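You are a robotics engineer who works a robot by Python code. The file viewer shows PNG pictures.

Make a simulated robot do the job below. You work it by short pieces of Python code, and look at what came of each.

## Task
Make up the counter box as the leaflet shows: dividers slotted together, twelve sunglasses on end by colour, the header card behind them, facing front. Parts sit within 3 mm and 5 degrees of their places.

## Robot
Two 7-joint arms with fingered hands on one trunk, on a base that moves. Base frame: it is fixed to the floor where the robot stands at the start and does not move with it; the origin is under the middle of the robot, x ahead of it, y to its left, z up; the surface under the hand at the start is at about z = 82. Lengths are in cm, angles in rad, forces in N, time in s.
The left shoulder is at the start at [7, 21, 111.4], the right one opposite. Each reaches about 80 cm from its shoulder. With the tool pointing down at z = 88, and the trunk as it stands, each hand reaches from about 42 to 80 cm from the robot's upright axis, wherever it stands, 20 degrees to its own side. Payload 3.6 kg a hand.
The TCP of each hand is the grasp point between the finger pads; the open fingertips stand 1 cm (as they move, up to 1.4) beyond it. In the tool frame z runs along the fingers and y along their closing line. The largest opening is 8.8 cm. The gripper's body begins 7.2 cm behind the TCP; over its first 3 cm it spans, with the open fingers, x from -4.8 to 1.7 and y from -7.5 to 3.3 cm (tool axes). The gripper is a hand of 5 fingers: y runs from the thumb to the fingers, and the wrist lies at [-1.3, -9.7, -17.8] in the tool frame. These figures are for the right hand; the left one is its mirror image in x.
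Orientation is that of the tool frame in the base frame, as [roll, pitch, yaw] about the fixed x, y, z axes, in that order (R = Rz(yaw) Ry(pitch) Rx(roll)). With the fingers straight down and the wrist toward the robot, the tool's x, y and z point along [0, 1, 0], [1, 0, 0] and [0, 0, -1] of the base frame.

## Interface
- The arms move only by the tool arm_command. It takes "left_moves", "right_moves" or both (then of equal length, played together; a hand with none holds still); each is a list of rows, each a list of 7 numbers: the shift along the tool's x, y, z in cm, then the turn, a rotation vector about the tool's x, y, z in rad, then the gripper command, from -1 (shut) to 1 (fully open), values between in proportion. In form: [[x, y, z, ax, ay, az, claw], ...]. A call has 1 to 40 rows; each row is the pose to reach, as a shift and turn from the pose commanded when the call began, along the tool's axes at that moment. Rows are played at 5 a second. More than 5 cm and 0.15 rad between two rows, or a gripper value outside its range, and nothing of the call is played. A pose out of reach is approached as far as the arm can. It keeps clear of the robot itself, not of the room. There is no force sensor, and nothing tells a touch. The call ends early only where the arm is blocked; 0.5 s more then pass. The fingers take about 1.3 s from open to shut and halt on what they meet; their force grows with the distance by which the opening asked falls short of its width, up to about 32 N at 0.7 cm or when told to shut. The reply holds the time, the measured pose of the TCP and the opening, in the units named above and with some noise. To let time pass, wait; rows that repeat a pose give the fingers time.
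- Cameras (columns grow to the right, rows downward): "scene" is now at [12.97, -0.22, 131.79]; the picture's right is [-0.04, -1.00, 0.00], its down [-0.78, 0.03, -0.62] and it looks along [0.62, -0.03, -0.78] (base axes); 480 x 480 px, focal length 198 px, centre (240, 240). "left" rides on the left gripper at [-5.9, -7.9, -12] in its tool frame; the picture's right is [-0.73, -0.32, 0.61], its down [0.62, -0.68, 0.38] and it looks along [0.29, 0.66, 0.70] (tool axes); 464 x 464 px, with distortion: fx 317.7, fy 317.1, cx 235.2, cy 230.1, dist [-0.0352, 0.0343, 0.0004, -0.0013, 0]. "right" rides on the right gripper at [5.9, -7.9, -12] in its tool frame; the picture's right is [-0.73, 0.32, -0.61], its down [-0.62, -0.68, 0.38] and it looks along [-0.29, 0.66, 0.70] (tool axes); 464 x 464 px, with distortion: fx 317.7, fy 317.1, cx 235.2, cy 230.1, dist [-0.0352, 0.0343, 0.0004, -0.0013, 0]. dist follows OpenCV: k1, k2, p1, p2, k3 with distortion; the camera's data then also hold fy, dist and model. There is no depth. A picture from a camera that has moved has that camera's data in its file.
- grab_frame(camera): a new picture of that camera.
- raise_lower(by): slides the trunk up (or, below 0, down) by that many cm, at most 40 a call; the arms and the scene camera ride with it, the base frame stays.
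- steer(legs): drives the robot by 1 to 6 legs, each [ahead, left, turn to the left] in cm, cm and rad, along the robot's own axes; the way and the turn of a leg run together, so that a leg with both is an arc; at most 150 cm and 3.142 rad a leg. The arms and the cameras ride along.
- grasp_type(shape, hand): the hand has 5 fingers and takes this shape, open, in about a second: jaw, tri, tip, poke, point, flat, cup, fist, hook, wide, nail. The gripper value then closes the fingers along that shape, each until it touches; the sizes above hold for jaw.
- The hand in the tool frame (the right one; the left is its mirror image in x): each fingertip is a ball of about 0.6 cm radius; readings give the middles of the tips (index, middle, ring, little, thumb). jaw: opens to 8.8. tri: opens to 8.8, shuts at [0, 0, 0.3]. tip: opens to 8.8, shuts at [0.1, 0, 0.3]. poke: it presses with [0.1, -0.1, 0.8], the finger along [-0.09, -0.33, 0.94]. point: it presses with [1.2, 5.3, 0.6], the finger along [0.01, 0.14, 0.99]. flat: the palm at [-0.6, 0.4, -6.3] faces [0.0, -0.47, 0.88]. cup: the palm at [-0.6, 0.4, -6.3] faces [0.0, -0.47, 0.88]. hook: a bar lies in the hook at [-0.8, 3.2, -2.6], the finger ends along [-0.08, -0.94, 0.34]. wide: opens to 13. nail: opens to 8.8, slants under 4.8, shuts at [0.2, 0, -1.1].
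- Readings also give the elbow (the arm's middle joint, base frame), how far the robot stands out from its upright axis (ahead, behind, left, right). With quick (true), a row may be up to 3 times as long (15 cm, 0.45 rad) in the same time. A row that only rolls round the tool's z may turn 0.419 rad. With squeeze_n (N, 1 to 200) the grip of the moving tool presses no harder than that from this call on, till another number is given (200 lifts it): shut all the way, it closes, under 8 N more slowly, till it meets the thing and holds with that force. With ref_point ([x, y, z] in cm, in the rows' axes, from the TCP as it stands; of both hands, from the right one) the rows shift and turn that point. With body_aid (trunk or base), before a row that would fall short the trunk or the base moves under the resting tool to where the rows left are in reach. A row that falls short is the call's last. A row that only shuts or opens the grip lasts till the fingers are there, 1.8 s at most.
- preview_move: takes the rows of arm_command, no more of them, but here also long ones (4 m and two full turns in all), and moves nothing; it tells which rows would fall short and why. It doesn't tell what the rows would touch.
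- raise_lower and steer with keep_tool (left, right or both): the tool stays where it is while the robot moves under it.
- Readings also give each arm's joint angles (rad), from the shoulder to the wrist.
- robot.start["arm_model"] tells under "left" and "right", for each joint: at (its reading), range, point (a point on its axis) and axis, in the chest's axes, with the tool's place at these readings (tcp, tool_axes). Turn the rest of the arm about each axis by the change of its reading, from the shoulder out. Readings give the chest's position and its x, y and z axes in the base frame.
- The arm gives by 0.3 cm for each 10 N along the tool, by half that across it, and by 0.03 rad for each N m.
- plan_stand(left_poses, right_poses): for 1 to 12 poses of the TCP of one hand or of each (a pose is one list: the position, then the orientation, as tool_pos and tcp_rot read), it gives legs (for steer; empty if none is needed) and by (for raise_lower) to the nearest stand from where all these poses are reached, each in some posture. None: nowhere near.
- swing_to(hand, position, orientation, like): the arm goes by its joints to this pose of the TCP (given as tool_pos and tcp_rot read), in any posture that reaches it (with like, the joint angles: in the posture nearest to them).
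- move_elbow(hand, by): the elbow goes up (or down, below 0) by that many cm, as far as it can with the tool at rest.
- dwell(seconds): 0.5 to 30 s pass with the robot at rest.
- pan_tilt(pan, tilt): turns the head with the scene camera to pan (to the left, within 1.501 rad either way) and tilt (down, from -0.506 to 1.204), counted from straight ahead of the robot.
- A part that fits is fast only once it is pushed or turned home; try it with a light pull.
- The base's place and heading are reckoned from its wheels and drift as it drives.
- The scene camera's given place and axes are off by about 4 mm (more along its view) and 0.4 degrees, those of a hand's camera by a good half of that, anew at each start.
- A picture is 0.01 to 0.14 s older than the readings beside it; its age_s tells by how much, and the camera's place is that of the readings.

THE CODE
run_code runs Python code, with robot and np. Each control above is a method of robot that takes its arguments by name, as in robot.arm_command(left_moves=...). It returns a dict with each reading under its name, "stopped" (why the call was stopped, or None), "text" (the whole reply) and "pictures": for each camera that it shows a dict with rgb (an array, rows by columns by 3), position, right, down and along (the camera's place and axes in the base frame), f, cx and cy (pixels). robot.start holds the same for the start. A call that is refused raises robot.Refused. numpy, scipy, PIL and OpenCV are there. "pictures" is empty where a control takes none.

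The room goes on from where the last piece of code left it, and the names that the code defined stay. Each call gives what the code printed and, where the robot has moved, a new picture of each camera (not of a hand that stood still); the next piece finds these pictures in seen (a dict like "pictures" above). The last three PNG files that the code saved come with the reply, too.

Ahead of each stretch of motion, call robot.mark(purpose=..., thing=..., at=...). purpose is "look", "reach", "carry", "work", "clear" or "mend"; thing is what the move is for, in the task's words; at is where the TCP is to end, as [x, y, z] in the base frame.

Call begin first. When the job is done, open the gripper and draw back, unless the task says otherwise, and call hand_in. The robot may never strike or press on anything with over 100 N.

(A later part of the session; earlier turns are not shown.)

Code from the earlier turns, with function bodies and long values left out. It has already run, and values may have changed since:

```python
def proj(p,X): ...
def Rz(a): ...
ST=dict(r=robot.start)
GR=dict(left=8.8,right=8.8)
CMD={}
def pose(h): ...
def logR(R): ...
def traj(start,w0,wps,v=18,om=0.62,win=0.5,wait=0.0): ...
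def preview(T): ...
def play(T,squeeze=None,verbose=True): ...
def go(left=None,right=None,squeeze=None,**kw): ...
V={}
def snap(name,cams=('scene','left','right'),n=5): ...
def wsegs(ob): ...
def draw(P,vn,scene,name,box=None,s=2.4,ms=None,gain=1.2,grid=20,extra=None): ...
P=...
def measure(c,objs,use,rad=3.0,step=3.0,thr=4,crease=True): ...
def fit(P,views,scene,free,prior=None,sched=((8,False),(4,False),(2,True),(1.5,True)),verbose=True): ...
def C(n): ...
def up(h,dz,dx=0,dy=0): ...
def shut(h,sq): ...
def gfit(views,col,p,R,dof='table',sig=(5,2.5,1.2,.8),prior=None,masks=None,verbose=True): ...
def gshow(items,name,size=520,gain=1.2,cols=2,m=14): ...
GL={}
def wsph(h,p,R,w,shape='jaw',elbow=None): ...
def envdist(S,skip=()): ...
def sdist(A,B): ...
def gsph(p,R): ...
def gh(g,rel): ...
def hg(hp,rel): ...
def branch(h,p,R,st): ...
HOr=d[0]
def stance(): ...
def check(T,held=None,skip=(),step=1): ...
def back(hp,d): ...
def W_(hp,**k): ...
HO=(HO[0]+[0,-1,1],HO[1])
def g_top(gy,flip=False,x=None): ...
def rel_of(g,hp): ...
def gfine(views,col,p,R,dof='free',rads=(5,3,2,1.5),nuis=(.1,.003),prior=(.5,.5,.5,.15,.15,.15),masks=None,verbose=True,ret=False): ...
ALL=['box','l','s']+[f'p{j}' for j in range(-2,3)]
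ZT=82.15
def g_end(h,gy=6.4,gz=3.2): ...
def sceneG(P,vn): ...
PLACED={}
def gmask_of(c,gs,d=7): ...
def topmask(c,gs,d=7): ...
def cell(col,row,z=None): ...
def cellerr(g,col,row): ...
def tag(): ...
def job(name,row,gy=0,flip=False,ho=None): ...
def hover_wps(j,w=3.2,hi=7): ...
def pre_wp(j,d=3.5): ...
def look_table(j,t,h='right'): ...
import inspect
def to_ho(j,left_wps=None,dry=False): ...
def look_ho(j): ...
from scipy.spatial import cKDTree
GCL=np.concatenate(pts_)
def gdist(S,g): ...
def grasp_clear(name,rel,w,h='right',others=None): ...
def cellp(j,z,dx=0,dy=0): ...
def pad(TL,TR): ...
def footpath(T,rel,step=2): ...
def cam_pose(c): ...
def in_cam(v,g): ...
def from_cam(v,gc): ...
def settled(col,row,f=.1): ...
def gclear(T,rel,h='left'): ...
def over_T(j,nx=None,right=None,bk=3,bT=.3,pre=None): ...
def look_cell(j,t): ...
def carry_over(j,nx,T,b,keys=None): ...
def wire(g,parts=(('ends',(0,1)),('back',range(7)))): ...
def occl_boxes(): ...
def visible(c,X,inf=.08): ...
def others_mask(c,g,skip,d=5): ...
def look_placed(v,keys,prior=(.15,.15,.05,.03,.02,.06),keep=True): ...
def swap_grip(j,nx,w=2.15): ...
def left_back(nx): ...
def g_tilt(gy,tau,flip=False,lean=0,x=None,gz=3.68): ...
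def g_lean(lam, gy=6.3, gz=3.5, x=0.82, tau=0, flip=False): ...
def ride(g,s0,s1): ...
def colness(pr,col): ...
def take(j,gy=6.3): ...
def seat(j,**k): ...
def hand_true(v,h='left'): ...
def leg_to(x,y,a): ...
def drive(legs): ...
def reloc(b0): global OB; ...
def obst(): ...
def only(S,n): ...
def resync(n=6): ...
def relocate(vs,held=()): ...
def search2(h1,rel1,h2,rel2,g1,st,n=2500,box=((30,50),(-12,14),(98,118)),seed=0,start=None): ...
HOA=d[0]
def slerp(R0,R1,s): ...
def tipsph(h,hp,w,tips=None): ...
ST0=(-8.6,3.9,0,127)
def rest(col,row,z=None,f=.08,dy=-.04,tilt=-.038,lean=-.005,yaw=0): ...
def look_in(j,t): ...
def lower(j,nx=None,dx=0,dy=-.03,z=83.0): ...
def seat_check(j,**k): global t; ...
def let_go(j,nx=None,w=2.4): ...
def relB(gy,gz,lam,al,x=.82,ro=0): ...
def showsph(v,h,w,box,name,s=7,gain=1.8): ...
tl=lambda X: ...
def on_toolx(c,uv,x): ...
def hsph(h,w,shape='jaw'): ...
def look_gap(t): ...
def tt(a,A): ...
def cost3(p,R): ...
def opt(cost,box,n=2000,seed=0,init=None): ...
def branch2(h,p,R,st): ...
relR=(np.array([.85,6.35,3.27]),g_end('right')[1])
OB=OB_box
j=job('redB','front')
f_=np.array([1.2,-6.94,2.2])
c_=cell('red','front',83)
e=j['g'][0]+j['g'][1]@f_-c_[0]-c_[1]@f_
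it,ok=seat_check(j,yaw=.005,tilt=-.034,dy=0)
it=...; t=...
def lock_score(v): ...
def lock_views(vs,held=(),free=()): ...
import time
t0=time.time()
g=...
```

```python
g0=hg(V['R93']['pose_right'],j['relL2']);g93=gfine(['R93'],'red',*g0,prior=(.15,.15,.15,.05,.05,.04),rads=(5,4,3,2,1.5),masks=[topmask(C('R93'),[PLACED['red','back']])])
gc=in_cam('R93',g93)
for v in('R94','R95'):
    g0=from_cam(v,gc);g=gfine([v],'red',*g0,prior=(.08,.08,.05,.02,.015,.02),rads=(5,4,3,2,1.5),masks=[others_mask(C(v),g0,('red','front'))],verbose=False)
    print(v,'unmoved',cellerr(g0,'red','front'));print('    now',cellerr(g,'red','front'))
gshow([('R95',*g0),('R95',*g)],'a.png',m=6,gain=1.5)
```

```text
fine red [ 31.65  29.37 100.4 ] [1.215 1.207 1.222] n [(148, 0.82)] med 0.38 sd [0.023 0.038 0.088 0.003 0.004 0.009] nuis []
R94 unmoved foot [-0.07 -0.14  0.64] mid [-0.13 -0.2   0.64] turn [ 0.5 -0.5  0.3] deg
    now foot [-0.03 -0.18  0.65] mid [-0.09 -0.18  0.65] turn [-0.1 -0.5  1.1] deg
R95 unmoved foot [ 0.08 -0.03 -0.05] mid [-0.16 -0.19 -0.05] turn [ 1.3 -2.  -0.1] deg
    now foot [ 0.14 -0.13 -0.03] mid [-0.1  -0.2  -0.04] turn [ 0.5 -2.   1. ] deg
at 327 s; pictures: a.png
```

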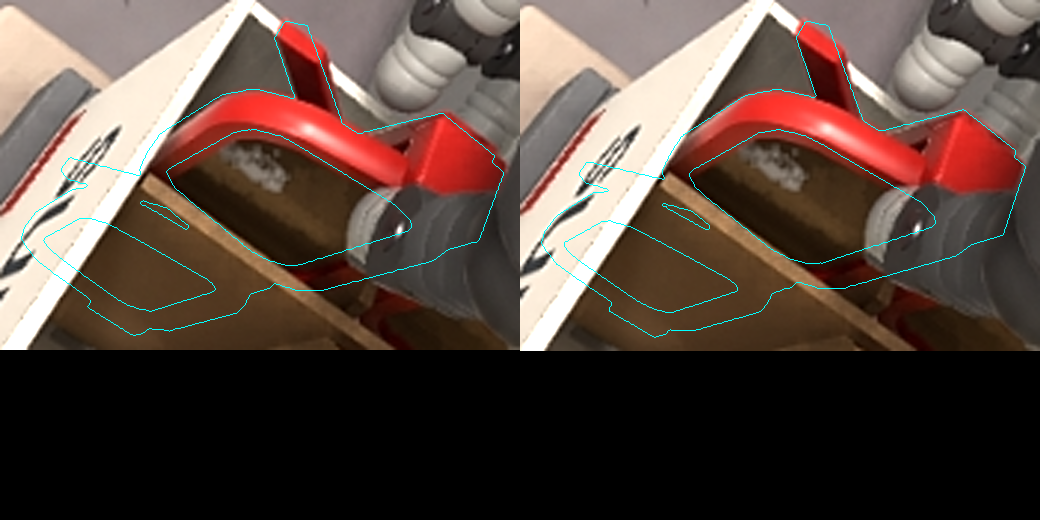

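```python
go(right=[dict(p=up('right',.07,dy=.2),R=CMD['right'][1],T=.2)],win=.2)
let_go(j,w=2.6)
go(right=[dict(p=up('right',1.5),R=CMD['right'][1],v=4),dict(p=up('right',7),R=CMD['right'][1],v=14,w=3.0)],win=.3)
t=tag();snap(t,('right','scene'));lock_views(['R'+t])
gshow(look_placed('R'+t,[('red','front'),('red','back')],keep=False),'a.png',m=10,gain=1.5)
it=[]
for n in('orangeB','yellowB','greenA','blueB'):
    g=gfit(['S'+t],n[:-1],*GL[n],sig=(4,2),verbose=False);print(n,GL[n][0].round(2),(g[0]-GL[n][0]).round(2));it.append(('S'+t,*GL[n]))
gshow(it,'b.png',m=8,size=400)
for gy in(-5.3,-4.7,-4,-3,-2,0): print(gy,grasp_clear('orangeB',g_top(gy,x=.95 if gy<-3 else 1.12),3.0))
```

```text
right at [34.53 30.42 95.68] err [ 0.07 -0.02 -0.05] [0.001 0.001 0.002] w 1.2 q [1.25, -0.04, -1.64, 1.43, 1.22, -0.8, -0.05]
right at [34.55 30.42 95.68] err [ 0.09 -0.02 -0.05] [0.001 0.001 0.002] w 2.44 q [1.25, -0.04, -1.64, 1.43, 1.22, -0.8, -0.05]
right at [ 34.58  30.19 102.68] err [ 0.12 -0.25 -0.05] [0.001 0.001 0.002] w 2.8 q [1.36, -0.03, -1.54, 1.52, 1.29, -0.92, -0.01]
R96 [ 0.02 -0.02  0.11] [-0.001 -0.     0.003] [176, 106, 133, 107, 176, 106, 176]
red front foot [ 0.16  0.12 -0.01] mid [-0.11  0.06 -0.02] turn [ 0.5 -2.2  0.6] deg
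red back foot [ 0.13  0.16 -0.01] mid [-0.12  0.06 -0.02] turn [ 0.9 -2.  -1.6] deg
orangeB [ 47.66 -19.6   82.15] [-0.03  0.17  0.  ]
yellowB [ 45.75 -14.6   82.15] [0.33 0.01 0.  ]
greenA [48.35 -2.06 82.15] [-0.17  0.08  0.  ]
blueB [ 32.95 -20.57  82.15] [0.08 0.19 0.  ]
-5.3 {'orangeB': (0.72, 20)}
-4.7 {'orangeB': (0.45, 0)}
-4 {'yellowB': (1.43, 21), 'orangeB': (0.05, 0)}
-3 {'yellowB': (0.47, 21), 'orangeB': (0.19, 0)}
-2 {'yellowB': (-0.29, 21), 'orangeB': (0.16, 5)}
0 {'yellowB': (-0.26, 21), 'orangeB': (0.27, 5)}
at 331 s; pictures: scene, right, a.png, b.png
```

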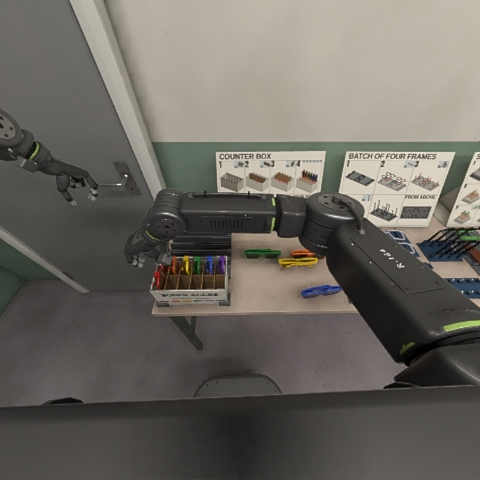

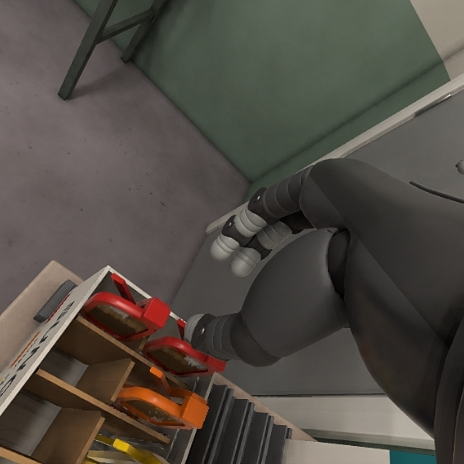

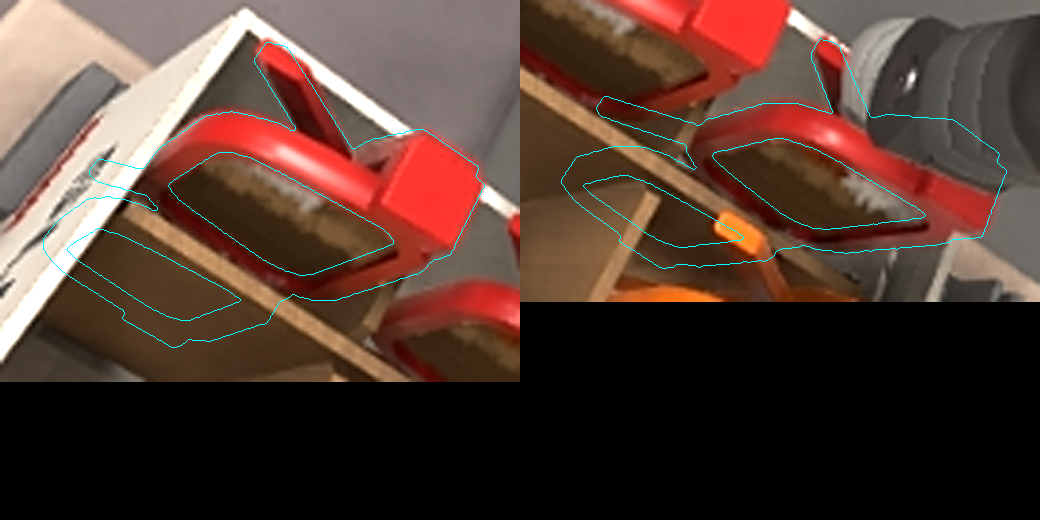

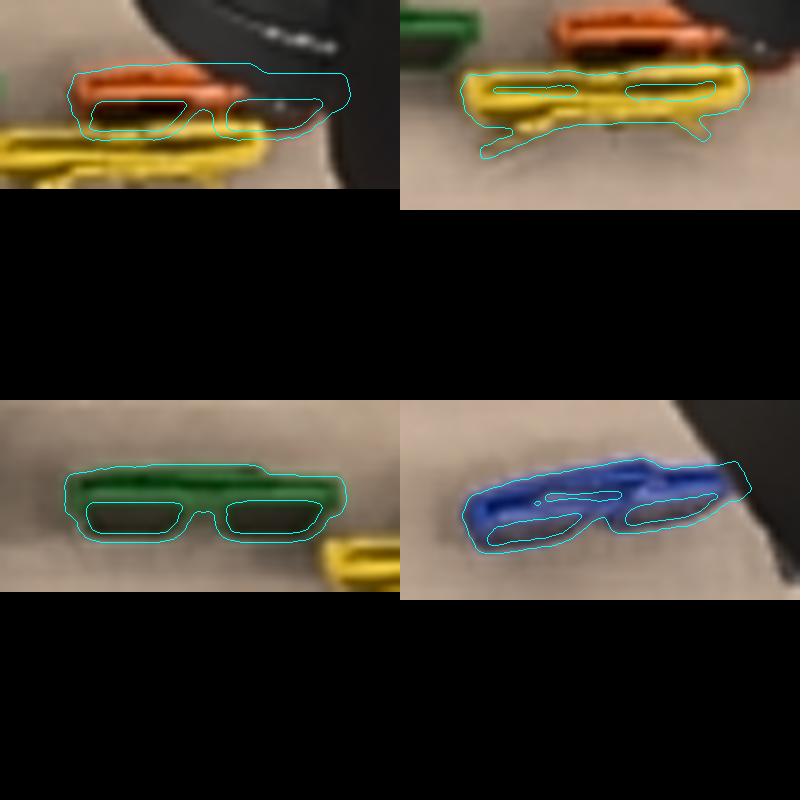

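```python
for gy in(-2.4,-2.6,-2.8):
    for x in(1.25,1.35): print(gy,x,grasp_clear('orangeB',g_tilt(gy,0,x=x,gz=3.58),3.2))
st=stance();HOD=(HO[0]+[1.0,2.0,0.5],HO[1])
for ho in(HO,HOD,ride(HO,ST0,st)): print([round(branch(h,*gh(ho,r_),st)[0],2) for h,r_ in(('left',g_end('left')),('right',g_top(0)),('right',g_top(-2.6)))],ho[0].round(1))
nx=job('orangeB','front',ho=HOD);nx['rel']=g_tilt(-2.7,0,x=1.3,gz=3.58);nx['open']=3.3
pw=pre_wp(nx)
TL=traj(CMD['left'],GR['left'],[dict(p=np.array([44,26,110.]),R=g_end('left')[1]*0+gh(cell('green','front'),g_end('left'))[1]),W_(pw,w=3.1)],wait=.8)
TR=traj(CMD['right'],GR['right'],[dict(p=np.array([42,0,103.]),R=slerp(CMD['right'][1],gh(GL['orangeB'],nx['rel'])[1],.6))]+hover_wps(nx,w=3.3))
T=pad(TL,TR);check(T);r=preview(T)
```

```text
-2.4 1.25 {'yellowB': (-0.08, 21), 'orangeB': (0.39, 5)}
-2.4 1.35 {'yellowB': (-0.02, 21), 'orangeB': (0.45, 20)}
-2.6 1.25 {'yellowB': (0.1, 21), 'orangeB': (0.43, 5)}
-2.6 1.35 {'yellowB': (0.14, 21), 'orangeB': (0.47, 20)}
-2.8 1.25 {'yellowB': (0.28, 21), 'orangeB': (0.42, 0)}
-2.8 1.35 {'yellowB': (0.31, 21), 'orangeB': (0.49, 20)}
[0.67, 0.5, 0.47] [39.1 -0.5 98.8]
[0.62, 0.5, 0.47] [40.1  1.5 99.3]
[0.58, 0.49, 0.45] [41.6  4.  98.8]
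24 rows {'left env': (10.08, 'boxfill:20', 21), 'left margin': (0.31, '', 5), 'right env': (5.11, 'boxfill:20', 0), 'right margin': (0.39, '', 0), 'hands': (17.89, '', 0)}
24 rows: every row is in reach
left fingertips at the last pose, as now bent (base frame): [[37.2, 5.8, 107.8], [38.2, 5.2, 108.7], [39.0, 9.7, 112.3], [39.5, 9.8, 113.4], [40.6, 8.5, 107.2]]
right fingertips at the last pose, as now bent (base frame): [[51.2, -21.6, 88.7], [51.2, -23.0, 88.8], [48.5, -24.4, 93.8], [48.4, -25.3, 94.3], [46.9, -22.3, 88.8]]
at 331 s; pictures: scene
```

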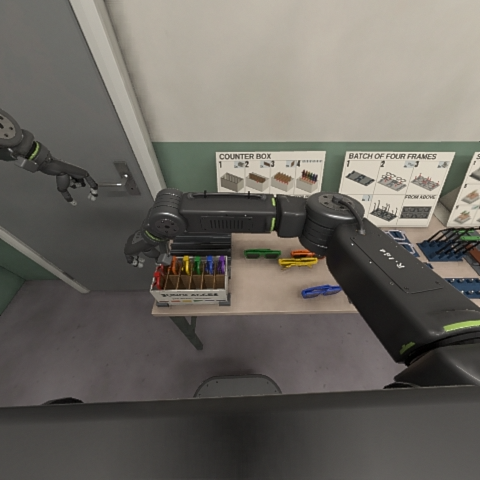

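```python
nx['rel']=g_tilt(-2.85,0,x=1.32,gz=3.58)
TR=traj(CMD['right'],GR['right'],[dict(p=np.array([42,0,103.]),R=slerp(CMD['right'][1],gh(GL['orangeB'],nx['rel'])[1],.6))]+hover_wps(nx,w=3.3));T=pad(TL,TR)
robot.mark(purpose='reach',thing=nx['thing'],at=gh(GL['orangeB'],nx['rel'])[0].round(1).tolist())
play(T)
t=tag();snap(t,('right','left'));jy=job('yellowB','front')
gshow([look_table(nx,t),look_table(jy,t)],'a.png',m=12,gain=1.3)
print(grasp_clear('orangeB',nx['rel'],ST['r']['right_width']))
```

```text
left at [ 38.79   7.21 107.94] err [-0.15 -0.06 -0.03] [0.003 0.003 0.003] w 3.08 q [1.22, 0.79, -1.41, 1.88, 2.29, -0.72, -1.95]
right at [ 49.09 -22.43  89.11] err [ 0.1   0.02 -0.12] [-0.002 -0.002  0.005] w 3.1 q [1.03, 1.07, -1.51, 1.69, 0.66, -0.76, 1.02]
fine orange [ 47.82 -19.52  82.13] [-0.001 -0.011 -0.001] n [(346, 0.87)] med 0.24 sd [0.016 0.012 0.033 0.004 0.003 0.002] nuis []
orangeB moved by [0.15 0.08 0.  ] -0.002
fine yellow [ 45.97 -14.45  82.28] [ 0.000e+00 -1.000e-03 -3.116e+00] n [(160, 0.68)] med 0.39 sd [0.017 0.021 0.056 0.004 0.004 0.004] nuis []
yellowB moved by [0.21 0.16 0.  ] 0.001
{'yellowB': (0.41, 21), 'orangeB': (0.44, 0)}
at 337 s; pictures: scene, right, left, a.png
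```

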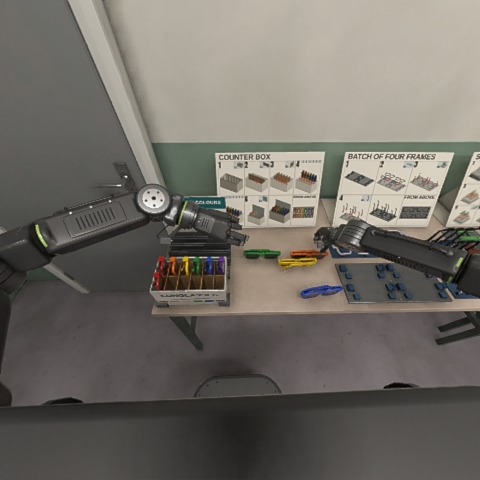

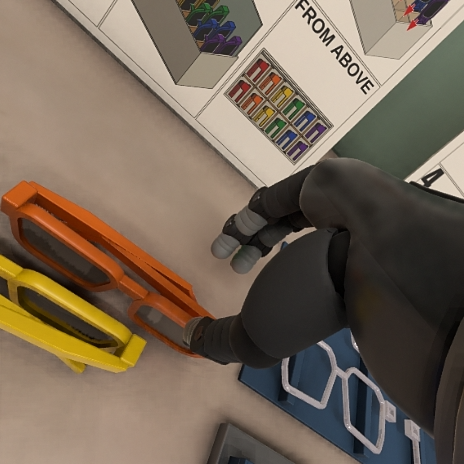

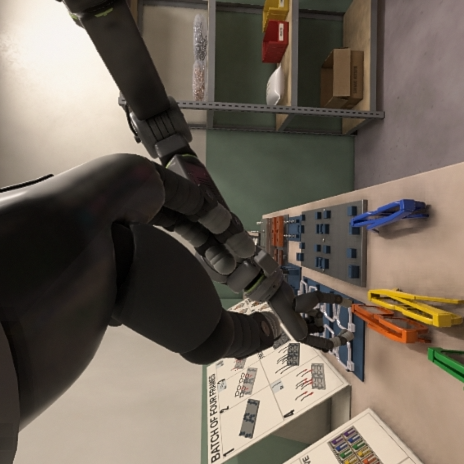

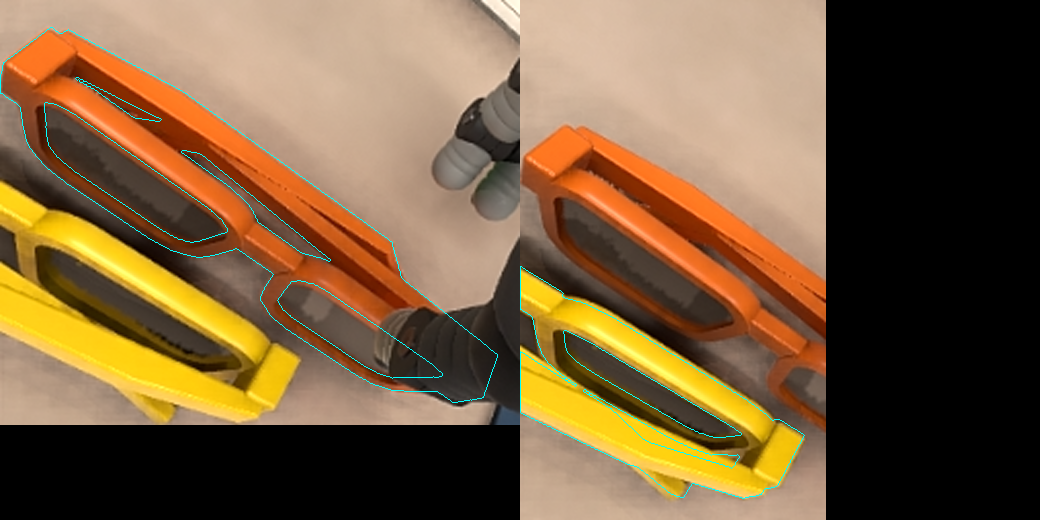

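```python
j=nx
def pick(j):
    gp=gh(GL[j['name']],j['rel']);e=.5*(pose('right')[0]-CMD['right'][0])*[1,1,0];gp=(gp[0]-e,gp[1])
    robot.mark(purpose='reach',thing=j['thing'],at=gp[0].round(1).tolist())
    go(right=[W_(back(gp,2),v=6),W_(gp,v=5)],win=.3)
    r=shut('right',8); j['w']=r['right_width']
    if not 1.0<j['w']<2.3: raise RuntimeError('odd width')
pick(j);to_ho(j);look_ho(j)
```

```text
right at [ 49.14 -22.46  85.7 ] err [ 0.06 -0.08 -0.03] [-0.002 -0.002  0.007] w 3.1 q [0.97, 1.01, -1.51, 1.6, 0.6, -0.7, 1.05]
right at [ 49.14 -22.45  85.7 ] err [ 0.06 -0.07 -0.03] [-0.002 -0.002  0.007] w 1.72 q [0.97, 1.01, -1.51, 1.6, 0.6, -0.7, 1.06]
14 rows {'right env': (3.22, 'table:0', 0), 'right margin': (0.47, '', 13), 'hands': (10.48, '', 13), 'glasses env': (0.44, 'table:1', 0), 'glasses-other hand': (2.22, '', 13)}
right at [44.46 -0.71 99.44] err [ 0.18 -0.04 -0.08] [-0.003 -0.003 -0.001] w 1.69 q [1.16, 0.69, -1.34, 1.38, 2.0, -1.12, 0.06]
fine orange [40.19  1.54 99.14] [0.596 0.554 0.674] n [(199, 0.81), (329, 0.9)] med 0.33 sd [0.02  0.063 0.032 0.003 0.003 0.003] nuis [ 0.02   0.165 -0.282  0.001 -0.003  0.001]
in-hand shift [ 0.03 -0.01 -0.11] [-0.023  0.027  0.024]
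at 343 s; pictures: scene, right, a.png
```

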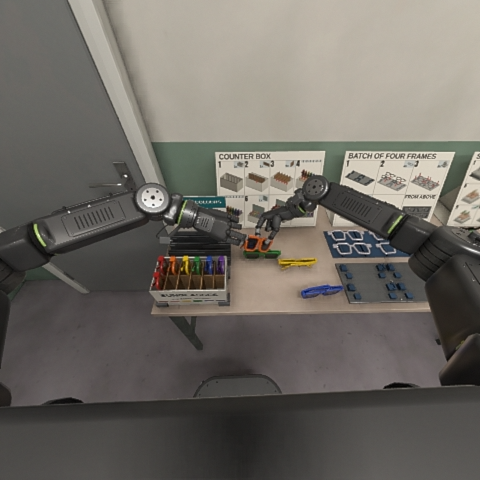

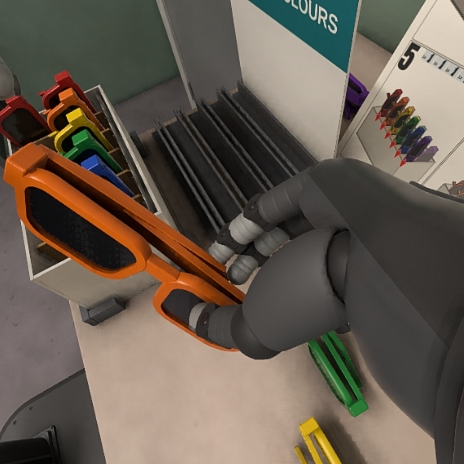

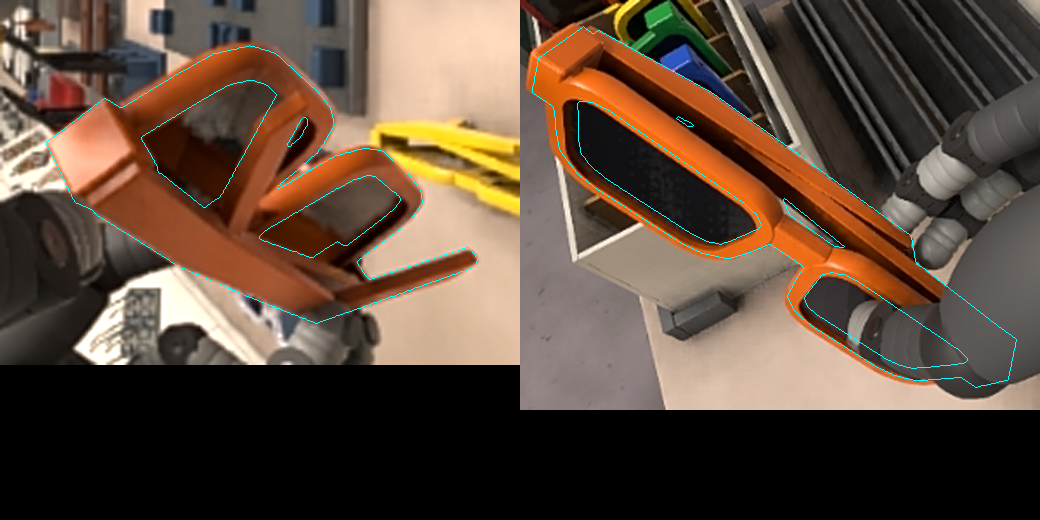

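```python
take(j,6.35)
st=stance();nx=job('yellowB','front',gy=-2,flip=True,ho=ride(HOr,ST0,st));print(grasp_clear('yellowB',nx['rel'],3.1,others=['yellowB','greenA']))
gpy=gh(GL['yellowB'],nx['rel']);plc=gh(cell('yellow','front',97),g_end('left'))
def cost4(p,R):
    g=(p-R@[1,3,3],R);A=gh(g,nx['rel']);B=gh(g,g_end('left'))
    m1,q1,e1=branch('right',*A,st)
    if m1<.1: return 50-m1,None
    m2,q2,e2=branch('left',*B,st)
    if m2<.1: return 30-m2,None
    S1_,S2_=wsph('right',*A,2,elbow=e1),wsph('left',*B,3,elbow=e2); ed=min(envdist(S)[0] for S in(S1_,S2_,gsph(*g))); ad=sdist(S1_[-9:],S2_[-9:])
    t1=tt(gpy,A);t2=tt(plc,B)
    return max(t1,t2)*2+.3*(t1+t2)+8*(max(0,.4-m1)+max(0,.4-m2))+max(0,5-ed)*.6+max(0,8-ad)*.5,(g,round(m1,2),round(m2,2),q1.round(2),q2.round(2),round(ed,1),round(ad,1),round(t1,1),round(t2,1))
h0=nx['ho'];print(cost4(h0[0]+h0[1]@[1,3,3],h0[1]))
c_,d=opt(cost4,((34,58),(-12,24),(100,120)),n=900,init=(h0[0]+h0[1]@[1,3,3],h0[1]));print(round(c_,2),d[0][0].round(1),logR(d[0][1]).round(2),'up end',d[0][1][:,1].round(2),d[1:]);nx['ho']=d[0]
```

```text
left at [ 40.2    5.03 105.41] err [ 0.   -0.07  0.06] [ 0.005  0.004 -0.001] w 3.08 q [1.18, 0.71, -1.42, 1.81, 2.24, -0.66, -1.95]
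left at [ 40.19   5.03 105.42] err [-0.01 -0.07  0.07] [ 0.005  0.004 -0.001] w 1.17 q [1.18, 0.71, -1.42, 1.81, 2.24, -0.66, -1.95]
right at [44.46 -0.72 99.44] err [ 0.18 -0.05 -0.08] [ 0.001 -0.003 -0.002] w 3.33 q [1.16, 0.7, -1.34, 1.38, 1.99, -1.12, 0.06]
{'yellowB': (0.37, 20)}
(np.float64(8.197477102894547), ((array([ 55.52001786,  18.12710479, 109.45679327]), array([[-0.49689402, -0.8675881 , -0.01967778],
       [ 0.54628994, -0.29509738, -0.78389083],
       [ 0.6742875 , -0.40026044,  0.62058678]])), 0.51, 0.5, array([ 1.9 ,  0.11, -2.04,  1.14,  1.98, -0.9 ,  2.15]), array([ 0.25,  0.17, -0.7 ,  2.02, -0.65, -0.91, -1.65]), 6.9, 18.6, np.float64(2.3), 3.3))
7.68 [ 52.5  14.2 110. ] [ 0.43 -0.71  1.98] up end [-0.87 -0.38 -0.3 ] (0.4, 0.42, array([ 2.05,  0.09, -2.17,  1.25,  2.04, -1.02,  2.16]), array([ 0.19,  0.02, -0.74,  2.07, -0.72, -0.99, -1.57]), 7.8, 18.1, np.float64(2.2), 3.0)
at 348 s; pictures: scene, right, left
```

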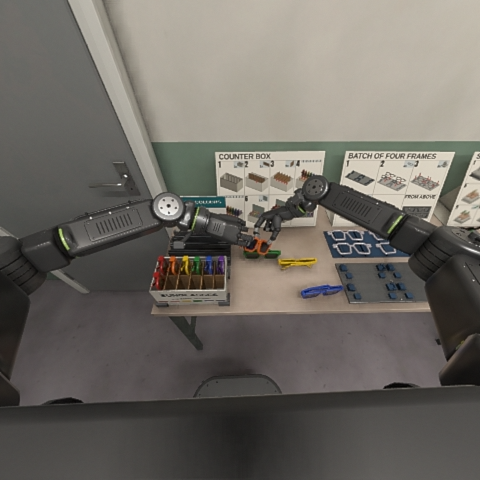

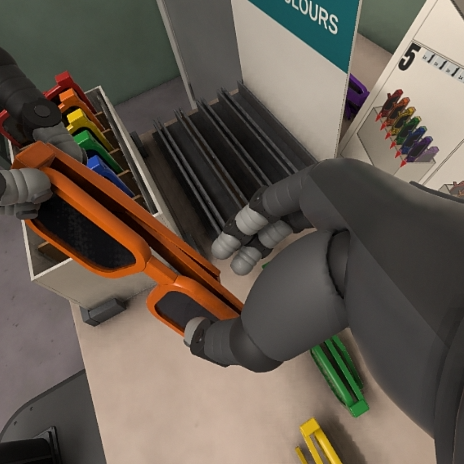

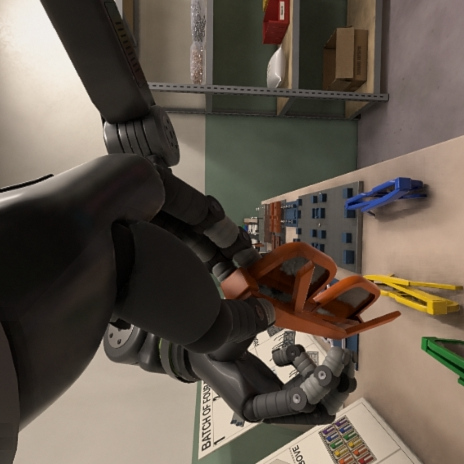

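```python
sA=(0.38,4.06,.122);hr=ride(gh(HOA,relR),sA,(0,0,0));M_=np.diag([1,-1,1.]);hl=ride((M_@hr[0],M_@hr[1]@np.diag([-1,1,1.])),(0,0,0),st);h0=hg(hl,g_end('left'))
exec(inspect.getsource(cost4).replace('branch(','branch2('),globals())
print(cost4(h0[0]+h0[1]@[1,3,3],h0[1]))
c_,d=opt(cost4,((34,58),(-15,24),(100,120)),n=900,init=(h0[0]+h0[1]@[1,3,3],h0[1]));print(round(c_,2),d[0][0].round(1),logR(d[0][1]).round(2),'up end',d[0][1][:,1].round(2),d[1:]);nx['ho']=HOr2=d[0]
def over_T(j,nx=None,right=None,bk=4,bT=.5,pre=None):
    rel=j['relL'];a=gh(cellp(j,98.6,-.6),rel);a2=gh(cellp(j,96.6,-.25),rel);b=gh(cellp(j,93.4,-.08),rel)
    rw=[W_(back(CMD['right'],bk),v=10,T=bT)]+(hover_wps(nx,w=nx.get('open',3.3)) if nx else (right or []))
    TL=traj(CMD['left'],GR['left'],(pre or [])+[W_(a),W_(a2,v=10),W_(b,v=7)],wait=.4);TR=traj(CMD['right'],GR['right'],rw)
    return pad(TL,TR),b
def placed_clear(T,rel,h='left'):
    tr=cKDTree(np.concatenate([GCL[::6]@gg[1].T+gg[0] for gg in PLACED.values()]))
    return [round(float(tr.query(GCL[::6]@hg(x[:2],rel)[1].T+hg(x[:2],rel)[0])[0].min()),1) for x in T[h]]
a=gh(cellp(j,98.6,-.6),j['relL'])
pre=[dict(p=np.array([35.5,10,110.5]),R=slerp(CMD['left'][1],a[1],.5))]
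T,b=over_T(j,nx,pre=pre);check(T,held={'left':j['relL']},skip=('boxfill',));print(gclear(T,j['relL']));print(placed_clear(T,j['relL']));footpath(T,j['relL']);preview(T);
```

```text
(9.272771030135278, ((array([5.04541734e+01, 9.15073658e-02, 1.09946307e+02]), array([[ 0.1365063 , -0.99020735, -0.02924772],
       [ 0.52066586,  0.09683183, -0.84825153],
       [ 0.84277701,  0.10056339,  0.52878532]])), 0.25, 0.46, array([ 2.  ,  0.54, -2.21,  1.31,  2.42, -1.16,  2.17]), array([ 2.06,  0.06, -2.11,  2.02,  0.68, -0.95, -0.48]), 13.7, 17.2, 3.1, 2.9))
8.3 [ 52.9  -5.2 107.1] [ 0.59 -0.9   1.25] up end [-0.97  0.24 -0.09] (0.4, 0.42, array([ 1.92,  0.75, -2.08,  1.5 ,  2.02, -1.01,  2.4 ]), array([ 1.78,  0.03, -2.11,  1.89,  0.24, -1.  , -0.51]), 12.8, 18.9, 3.2, 3.2)
17 rows {'left env': (11.76, 'box:32', 0), 'left margin': (0.39, '', 8), 'right env': (6.28, 'table:0', 15), 'right margin': (0.41, '', 2), 'hands': (7.1, '', 0), 'glasses env': (0.24, 'box:0', 16), 'glasses-other hand': (0.4, '', 0)}
[0.3, 0.71, 1.74, 3.1, 4.46, 6.69, 10.07, 14.41, 19.17, 22.14, 25.31, 27.94, 29.43, 29.73, 29.73, 29.73, 29.74]
[8.1, 8.1, 8.2, 8.7, 8.2, 6.2, 4.6, 3.3, 2.5, 2.9, 3.4, 3.3, 2.9, 1.9, 1.2, 1.2, 1.1]
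[45.1 -2.7 95.8] [44.8 -2.3 95.9] [42.7  0.9 96.5] [39.5  5.4 97.5] [37.  12.6 97.9] [34.9 21.3 98.2] [33.7 26.6 97.2] [33.8 27.1 94.5] [33.9 27.1 93.4] 
17 rows: every row is in reach
left fingertips at the last pose, as now bent (base frame): [[34.2, 25.7, 106.3], [35.6, 25.8, 106.2], [37.0, 27.1, 112.1], [38.0, 27.2, 112.5], [34.8, 28.2, 106.4]]
right fingertips at the last pose, as now bent (base frame): [[47.1, -11.7, 88.9], [47.1, -13.1, 88.9], [44.3, -14.6, 93.9], [44.3, -15.6, 94.4], [42.6, -12.6, 89.0]]
at 348 s; pictures: scene
```

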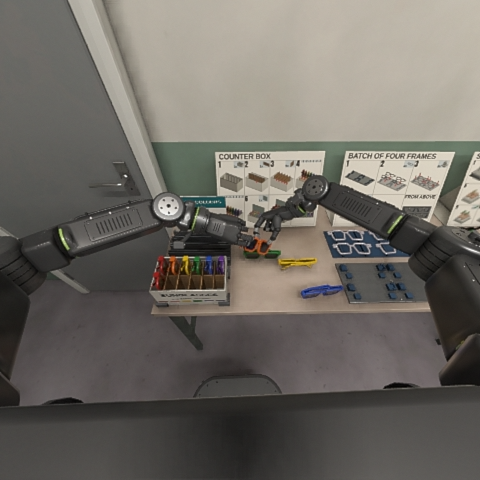

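```python
def carry_over(j,nx,T,b,keys=None):
    global t
    robot.mark(purpose='carry',thing=j['thing'],at=b[0].round(1).tolist())
    play(T)
    t=tag();snap(t,('left','right'))
    items=[look_cell(j,t)]+([look_table(nx,t)] if nx else [])+look_placed('L'+t,keys or list(PLACED)[-1:],keep=False)
    gshow(items,'a.png',m=12,gain=1.4)
carry_over(j,nx,T,b,[('red','front'),('orange','back')])
```

```text
left at [ 34.89  26.67 106.63] err [-0.02 -0.13 -0.01] [ 0.002 -0.    -0.001] w 1.04 q [1.76, 1.17, -1.88, 2.04, 2.09, -0.97, -0.92]
right at [ 44.88 -12.49  89.08] err [ 0.09 -0.01 -0.25] [ 0.001 -0.003  0.   ] w 3.42 q [1.06, 0.95, -1.6, 1.91, 0.47, -1.0, 1.32]
L99 [-0.07 -0.05 -0.01] [0.001 0.001 0.   ] [232, 168, 232, 228, 232, 232, 232]
fine orange [ 31.57  25.77 100.36] [1.175 1.249 1.207] n [(152, 0.57)] med 0.32 sd [0.023 0.029 0.06  0.003 0.004 0.01 ] nuis []
gfit  foot [-0.55 -0.21 11.21] mid [-0.45  0.04 11.2 ] turn [-2.   0.9  3.6] deg
gfine foot [-0.24 -0.27 10.96] mid [-0.21 -0.06 10.96] turn [-1.8  0.2  1.7] deg
[0.73 6.32 3.34] [-0.004 -0.03   0.031]
fine yellow [ 46.03 -14.56  82.21] [-0.007 -0.    -3.12 ] n [(262, 0.89)] med 0.28 sd [0.02  0.021 0.039 0.004 0.004 0.003] nuis []
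yellowB moved by [ 0.06 -0.11  0.  ] -0.004
red front foot [ 0.25 -0.1  -0.02] mid [-0.1  -0.07 -0.03] turn [-0.3 -2.9  3.4] deg
orange back foot [ 0.26 -0.04 -0.03] mid [-0.15 -0.01 -0.04] turn [-0.3 -3.4  0.4] deg
at 352 s; pictures: scene, right, left, a.png
```

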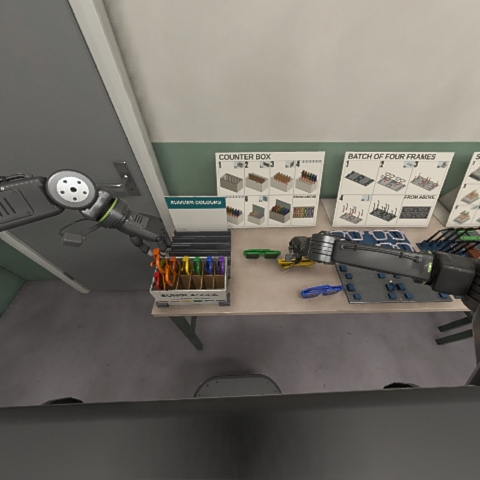

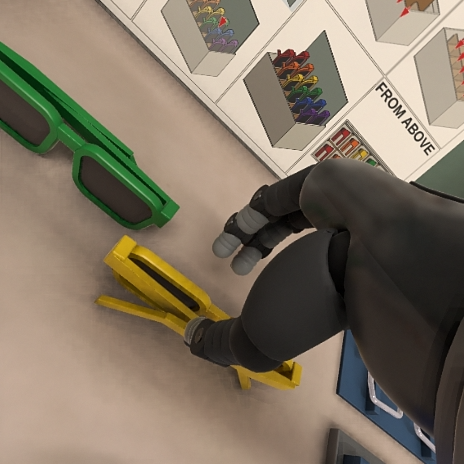

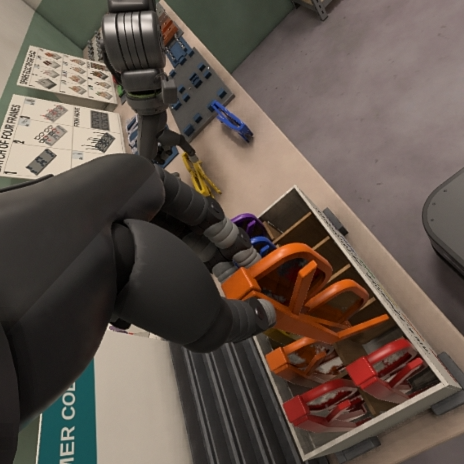

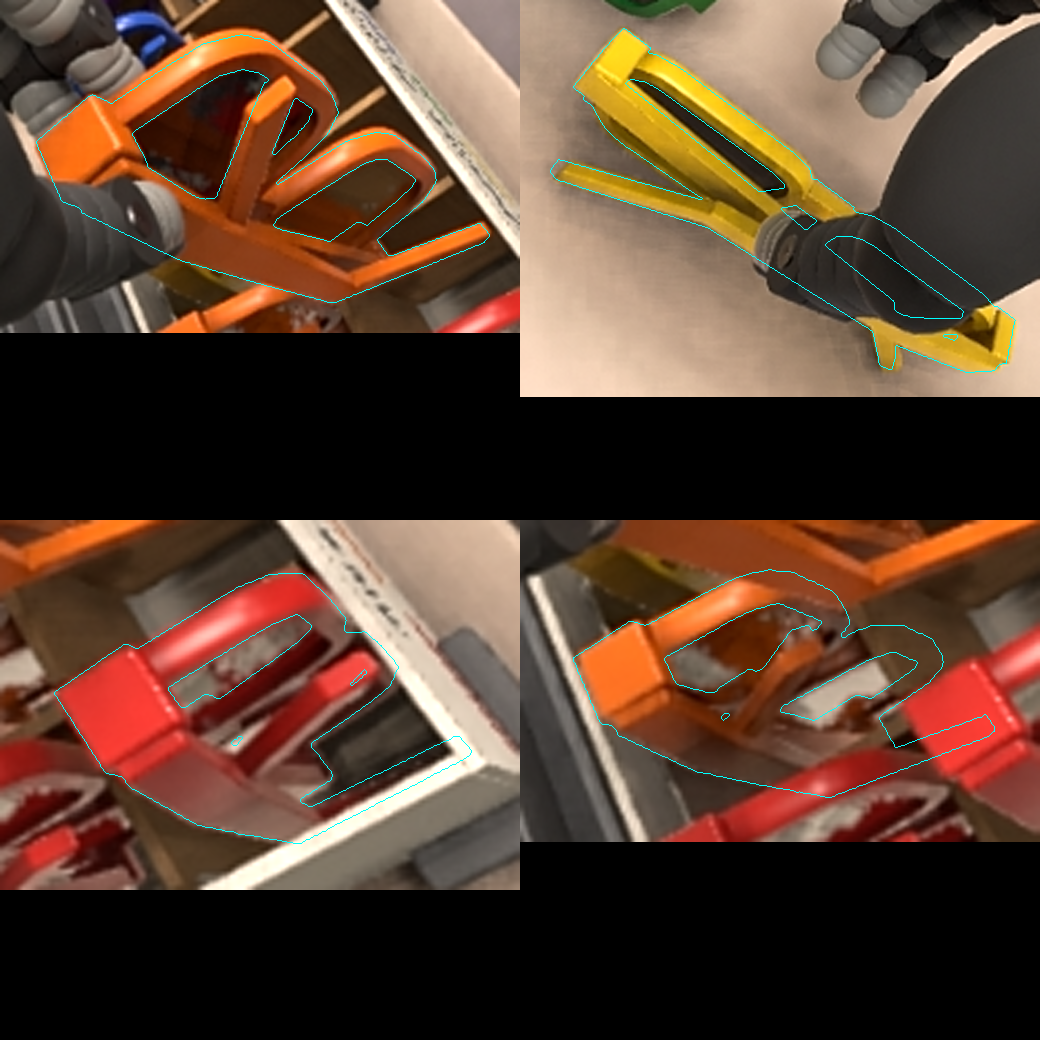

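```python
def finish(j,nx,w=2.45,**k):
    global t
    lower(j,nx)
    t=tag();snap(t,('left',));it0=look_in(j,t)
    f_=np.array([1.2,-6.94,2.2]);c_=cell(j['col'],j['row'],83);e=j['g'][0]+j['g'][1]@f_-c_[0]-c_[1]@f_
    if np.abs(e).max()>.45: gshow(it0,'a.png',m=6,gain=1.5);return False
    it,ok=seat_check(j,**{**dict(yaw=.03,tilt=-.034,dy=-.02,lean=-.008),**k})
    gshow(it0[1:]+it[1:],'a.png',m=6,gain=1.5);return ok
ok=finish(j,nx);print(ok)
```

```text
left at [35.16 26.56 96.24] err [ 0.07 -0.03 -0.02] [ 0.001 -0.001 -0.001] w 1.05 q [1.54, 1.07, -1.95, 1.93, 1.96, -0.79, -1.04]
right at [ 45.08 -12.59  85.74] err [ 0.21 -0.01 -0.09] [ 0.001 -0.003  0.004] w 3.42 q [0.99, 0.91, -1.61, 1.82, 0.39, -0.93, 1.35]
L100 [-0.01 -0.11 -0.05] [ 0.002 -0.001  0.001] [268, 222, 181, 261, 268, 268, 268]
unmoved foot [ 0.16 -0.02  0.57] mid [ 0.14 -0.01  0.57] turn [-0.1 -0.2 -0.1] deg
fine orange [31.88 25.92 89.93] [1.211 1.201 1.207] n [(122, 0.67)] med 0.38 sd [0.025 0.029 0.043 0.004 0.005 0.01 ] nuis []
now     foot [0.17 0.02 0.58] mid [0.15 0.01 0.58] turn [ 0.1 -0.2 -0.4] deg
left at [34.61 26.7  95.75] err [ 0.02 -0.    0.04] [ 0. -0. -0.] w 1.24 q [1.53, 1.1, -1.96, 1.98, 1.91, -0.73, -1.0]
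L101 [-0.11  0.16 -0.01] [0.002 0.001 0.001] [251, 251, 159, 242, 251, 158, 251]
unmoved foot [-0.06 -0.1   0.03] mid [-0.26 -0.06  0.02] turn [-0.4 -1.6  1.8] deg
fine orange [31.57 25.8  89.34] [1.169 1.211 1.232] n [(116, 0.73)] med 0.54 sd [0.043 0.027 0.044 0.004 0.008 0.011] nuis []
now     foot [-0.   -0.12  0.03] mid [-0.2  -0.05  0.03] turn [-0.6 -1.6  1.4] deg
foot err [-0.07 -0.09  0.05] [-0.1  0.3 -0.3]
True
at 356 s; pictures: scene, right, left, a.png
```

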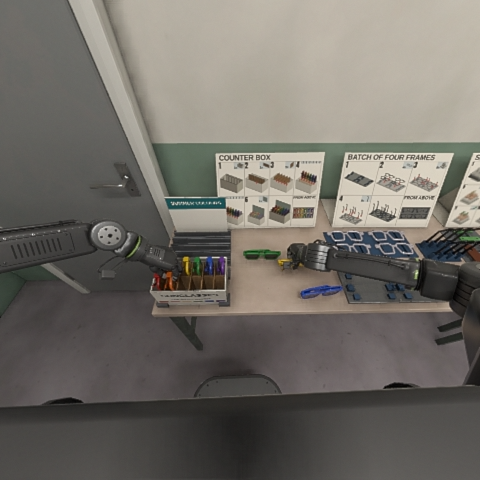

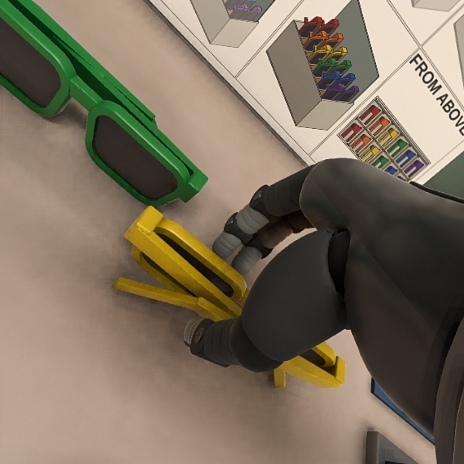

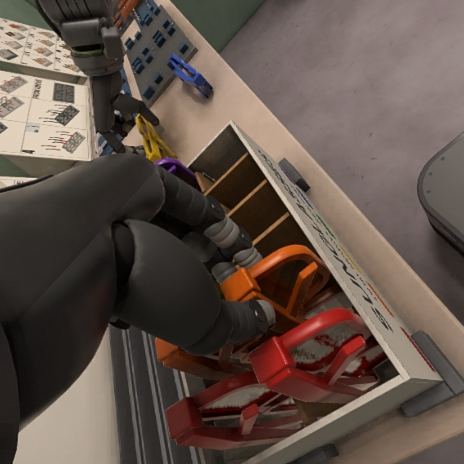

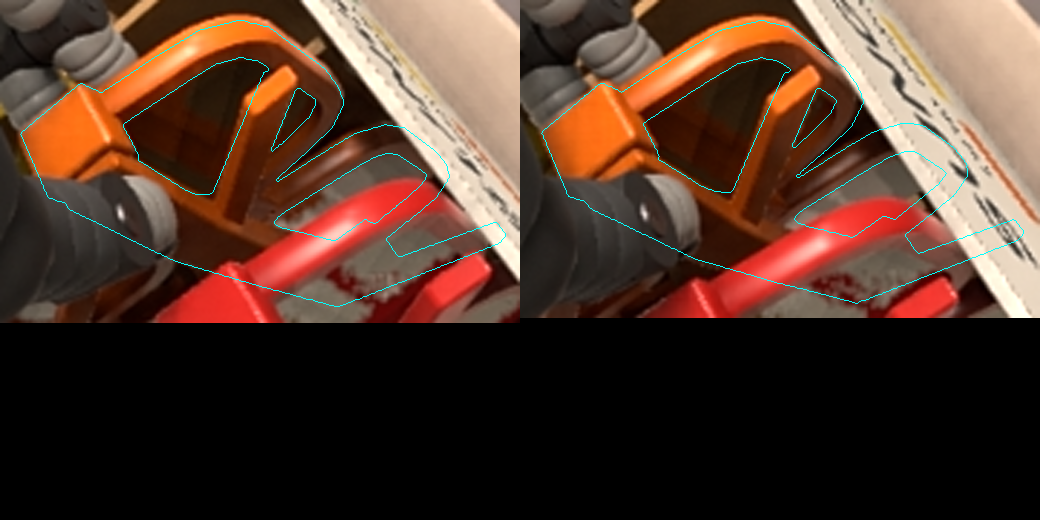

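```python
let_go(j,nx,w=2.45)
t=tag();snap(t,('left','right'));lock_views(['L'+t]);it=look_placed('L'+t,[('red','front'),('orange','front')],keep=False)
j=nx;g=gfine(['R'+t],'yellow',*GL['yellowB'],'table');gshow(it+[('R'+t,*g)],'a.png',m=10,gain=1.4)
j['rel']=rel_of((g[0]*[1,1,0]+[0,0,ZT],Rz(np.arctan2(g[1][1,0],g[1][0,0]))),pose('right'))
hp=gh(j['ho'],j['rel']);pw=pre_wp(j);print(hp[0].round(1),pw[0].round(1))
TL=traj(CMD['left'],GR['left'],[dict(p=up('left',1.5),R=CMD['left'][1],v=4),dict(p=up('left',7),R=CMD['left'][1],v=12,w=3.1),dict(p=back(pw,6)[0]+[0,3,1],R=slerp(CMD['left'][1],pw[1],.85),om=.7),W_(pw,v=10)])
TR=traj(CMD['right'],GR['right'],[dict(p=up('right',7),R=CMD['right'][1],v=12),W_(hp)])
T=pad(TL,TR);check(T,held={'right':j['rel']},skip=('boxfill',));check(T);print(gclear(T,j['rel'],'right'));r=preview(T)
```

```text
left at [34.62 26.65 95.71] err [ 0.03 -0.05  0.  ] [ 0. -0. -0.] w 2.34 q [1.53, 1.1, -1.96, 1.98, 1.91, -0.73, -1.0]
right at [ 45.07 -12.59  85.73] err [ 0.2  -0.01 -0.1 ] [ 0.001 -0.003  0.004] w 1.92 q [0.99, 0.91, -1.61, 1.82, 0.39, -0.93, 1.35]
L102 [-0.13  0.19 -0.03] [0.002 0.    0.001] [158, 246, 153, 155, 154, 147, 246]
red front foot [ 0.11 -0.02 -0.03] mid [-0.17 -0.05 -0.04] turn [ 0.2 -2.3  2.7] deg
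orange front foot [ 0.24 -0.03 -0.03] mid [-0.13 -0.01 -0.04] turn [-0.2 -3.1 -0.3] deg
fine yellow [ 46.02 -14.4   82.14] [-3.000e-03 -4.000e-03 -3.138e+00] n [(255, 0.8)] med 0.48 sd [0.019 0.018 0.029 0.003 0.004 0.002] nuis []
[ 53.8  -8.  110. ] [ 42.6  -4.9 108.6]
23 rows {'left env': (2.12, 'box:0', 0), 'left margin': (0.15, '', 12), 'right env': (3.31, 'table:0', 0), 'right margin': (0.42, '', 5), 'hands': (6.67, '', 22), 'glasses env': (0.52, 'table:1', 0), 'glasses-other hand': (2.22, '', 22)}
23 rows {'left env': (-1.78, 'boxfill:0', 0), 'left margin': (0.15, '', 12), 'right env': (3.31, 'table:0', 0), 'right margin': (0.42, '', 5), 'hands': (6.67, '', 22)}
[33.02, 32.72, 32.4, 31.98, 31.85, 31.09, 29.68, 28.03, 26.17, 24.34, 22.78, 21.46, 20.44, 18.6, 15.67, 13.02, 10.78, 8.65, 6.38, 4.58, 3.42, 2.7, 2.39]
23 rows: every row is in reach
left fingertips at the last pose, as now bent (base frame): [[43.1, -5.6, 106.7], [42.6, -6.6, 107.5], [37.6, -5.3, 109.8], [36.8, -5.9, 110.4], [43.0, -4.1, 110.2]]
right fingertips at the last pose, as now bent (base frame): [[54.7, -8.7, 108.7], [53.2, -8.4, 108.5], [50.5, -11.4, 113.0], [49.5, -11.5, 113.3], [54.0, -6.9, 111.3]]
at 358 s; pictures: scene, right, left, a.png
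```

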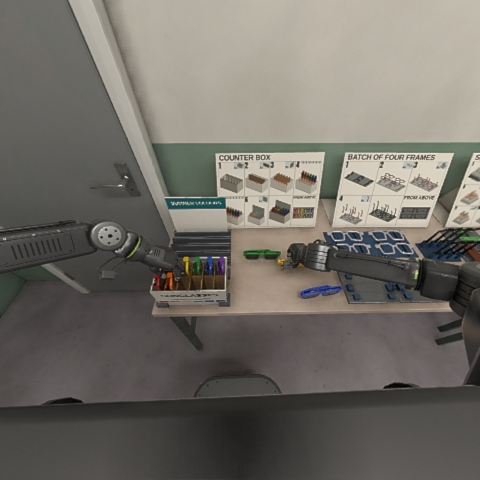

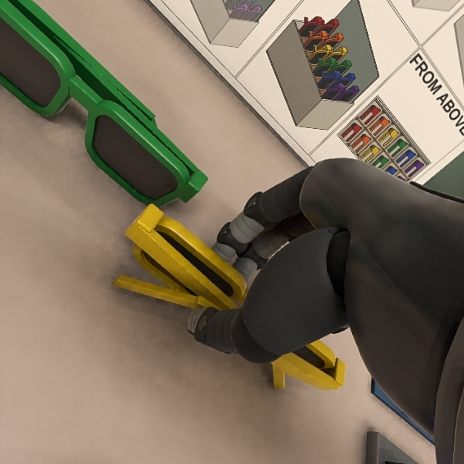

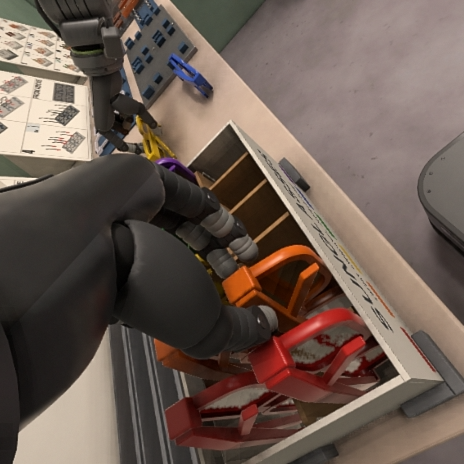

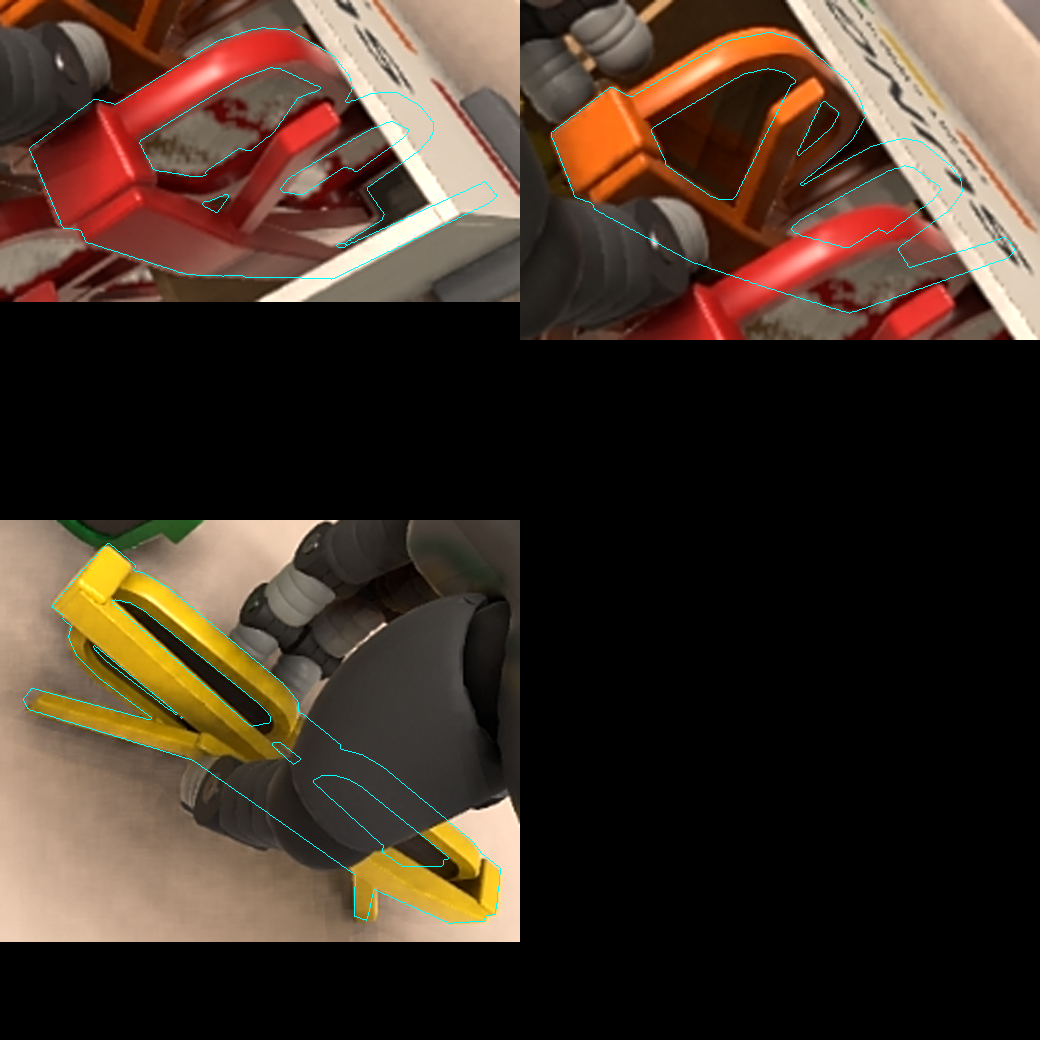

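```python
import inspect
print(OB.keys() if isinstance(OB,dict) else OB)
print({k:(v[0].round(1),round(float(np.arctan2(v[1][1,0],v[1][0,0])),3)) for k,v in GL.items()})
print(HOD,HOr2)
```

```text
dict_keys(['table', 'box', 'boxfill', 'rack', 'header', 'wall', 'leaf0', 'leaf1', 'leaf2'])
{'greenA': (array([48.3, -2.1, 82.2]), -0.011), 'yellowB': (array([ 46. , -14.6,  82.2]), -3.12), 'blueB': (array([ 32.9, -20.6,  82.2]), 0.13), 'purpleB': (array([72.6, 24.7, 82.2]), 3.044)}
(array([40.05827246,  1.52607375, 99.32990474]), array([[ 0.67898198, -0.37317065,  0.63223977],
       [ 0.68242258,  0.63835362, -0.3560956 ],
       [-0.27070812,  0.6732372 ,  0.68809069]])) (array([ 52.89335701,  -5.18579699, 107.09928086]), array([[ 0.05767029, -0.96635388, -0.25066774],
       [ 0.54996621,  0.2403035 , -0.79986961],
       [ 0.83319344, -0.09173007,  0.54532036]]))
at 358 s; pictures: none, as the robot has not moved
```

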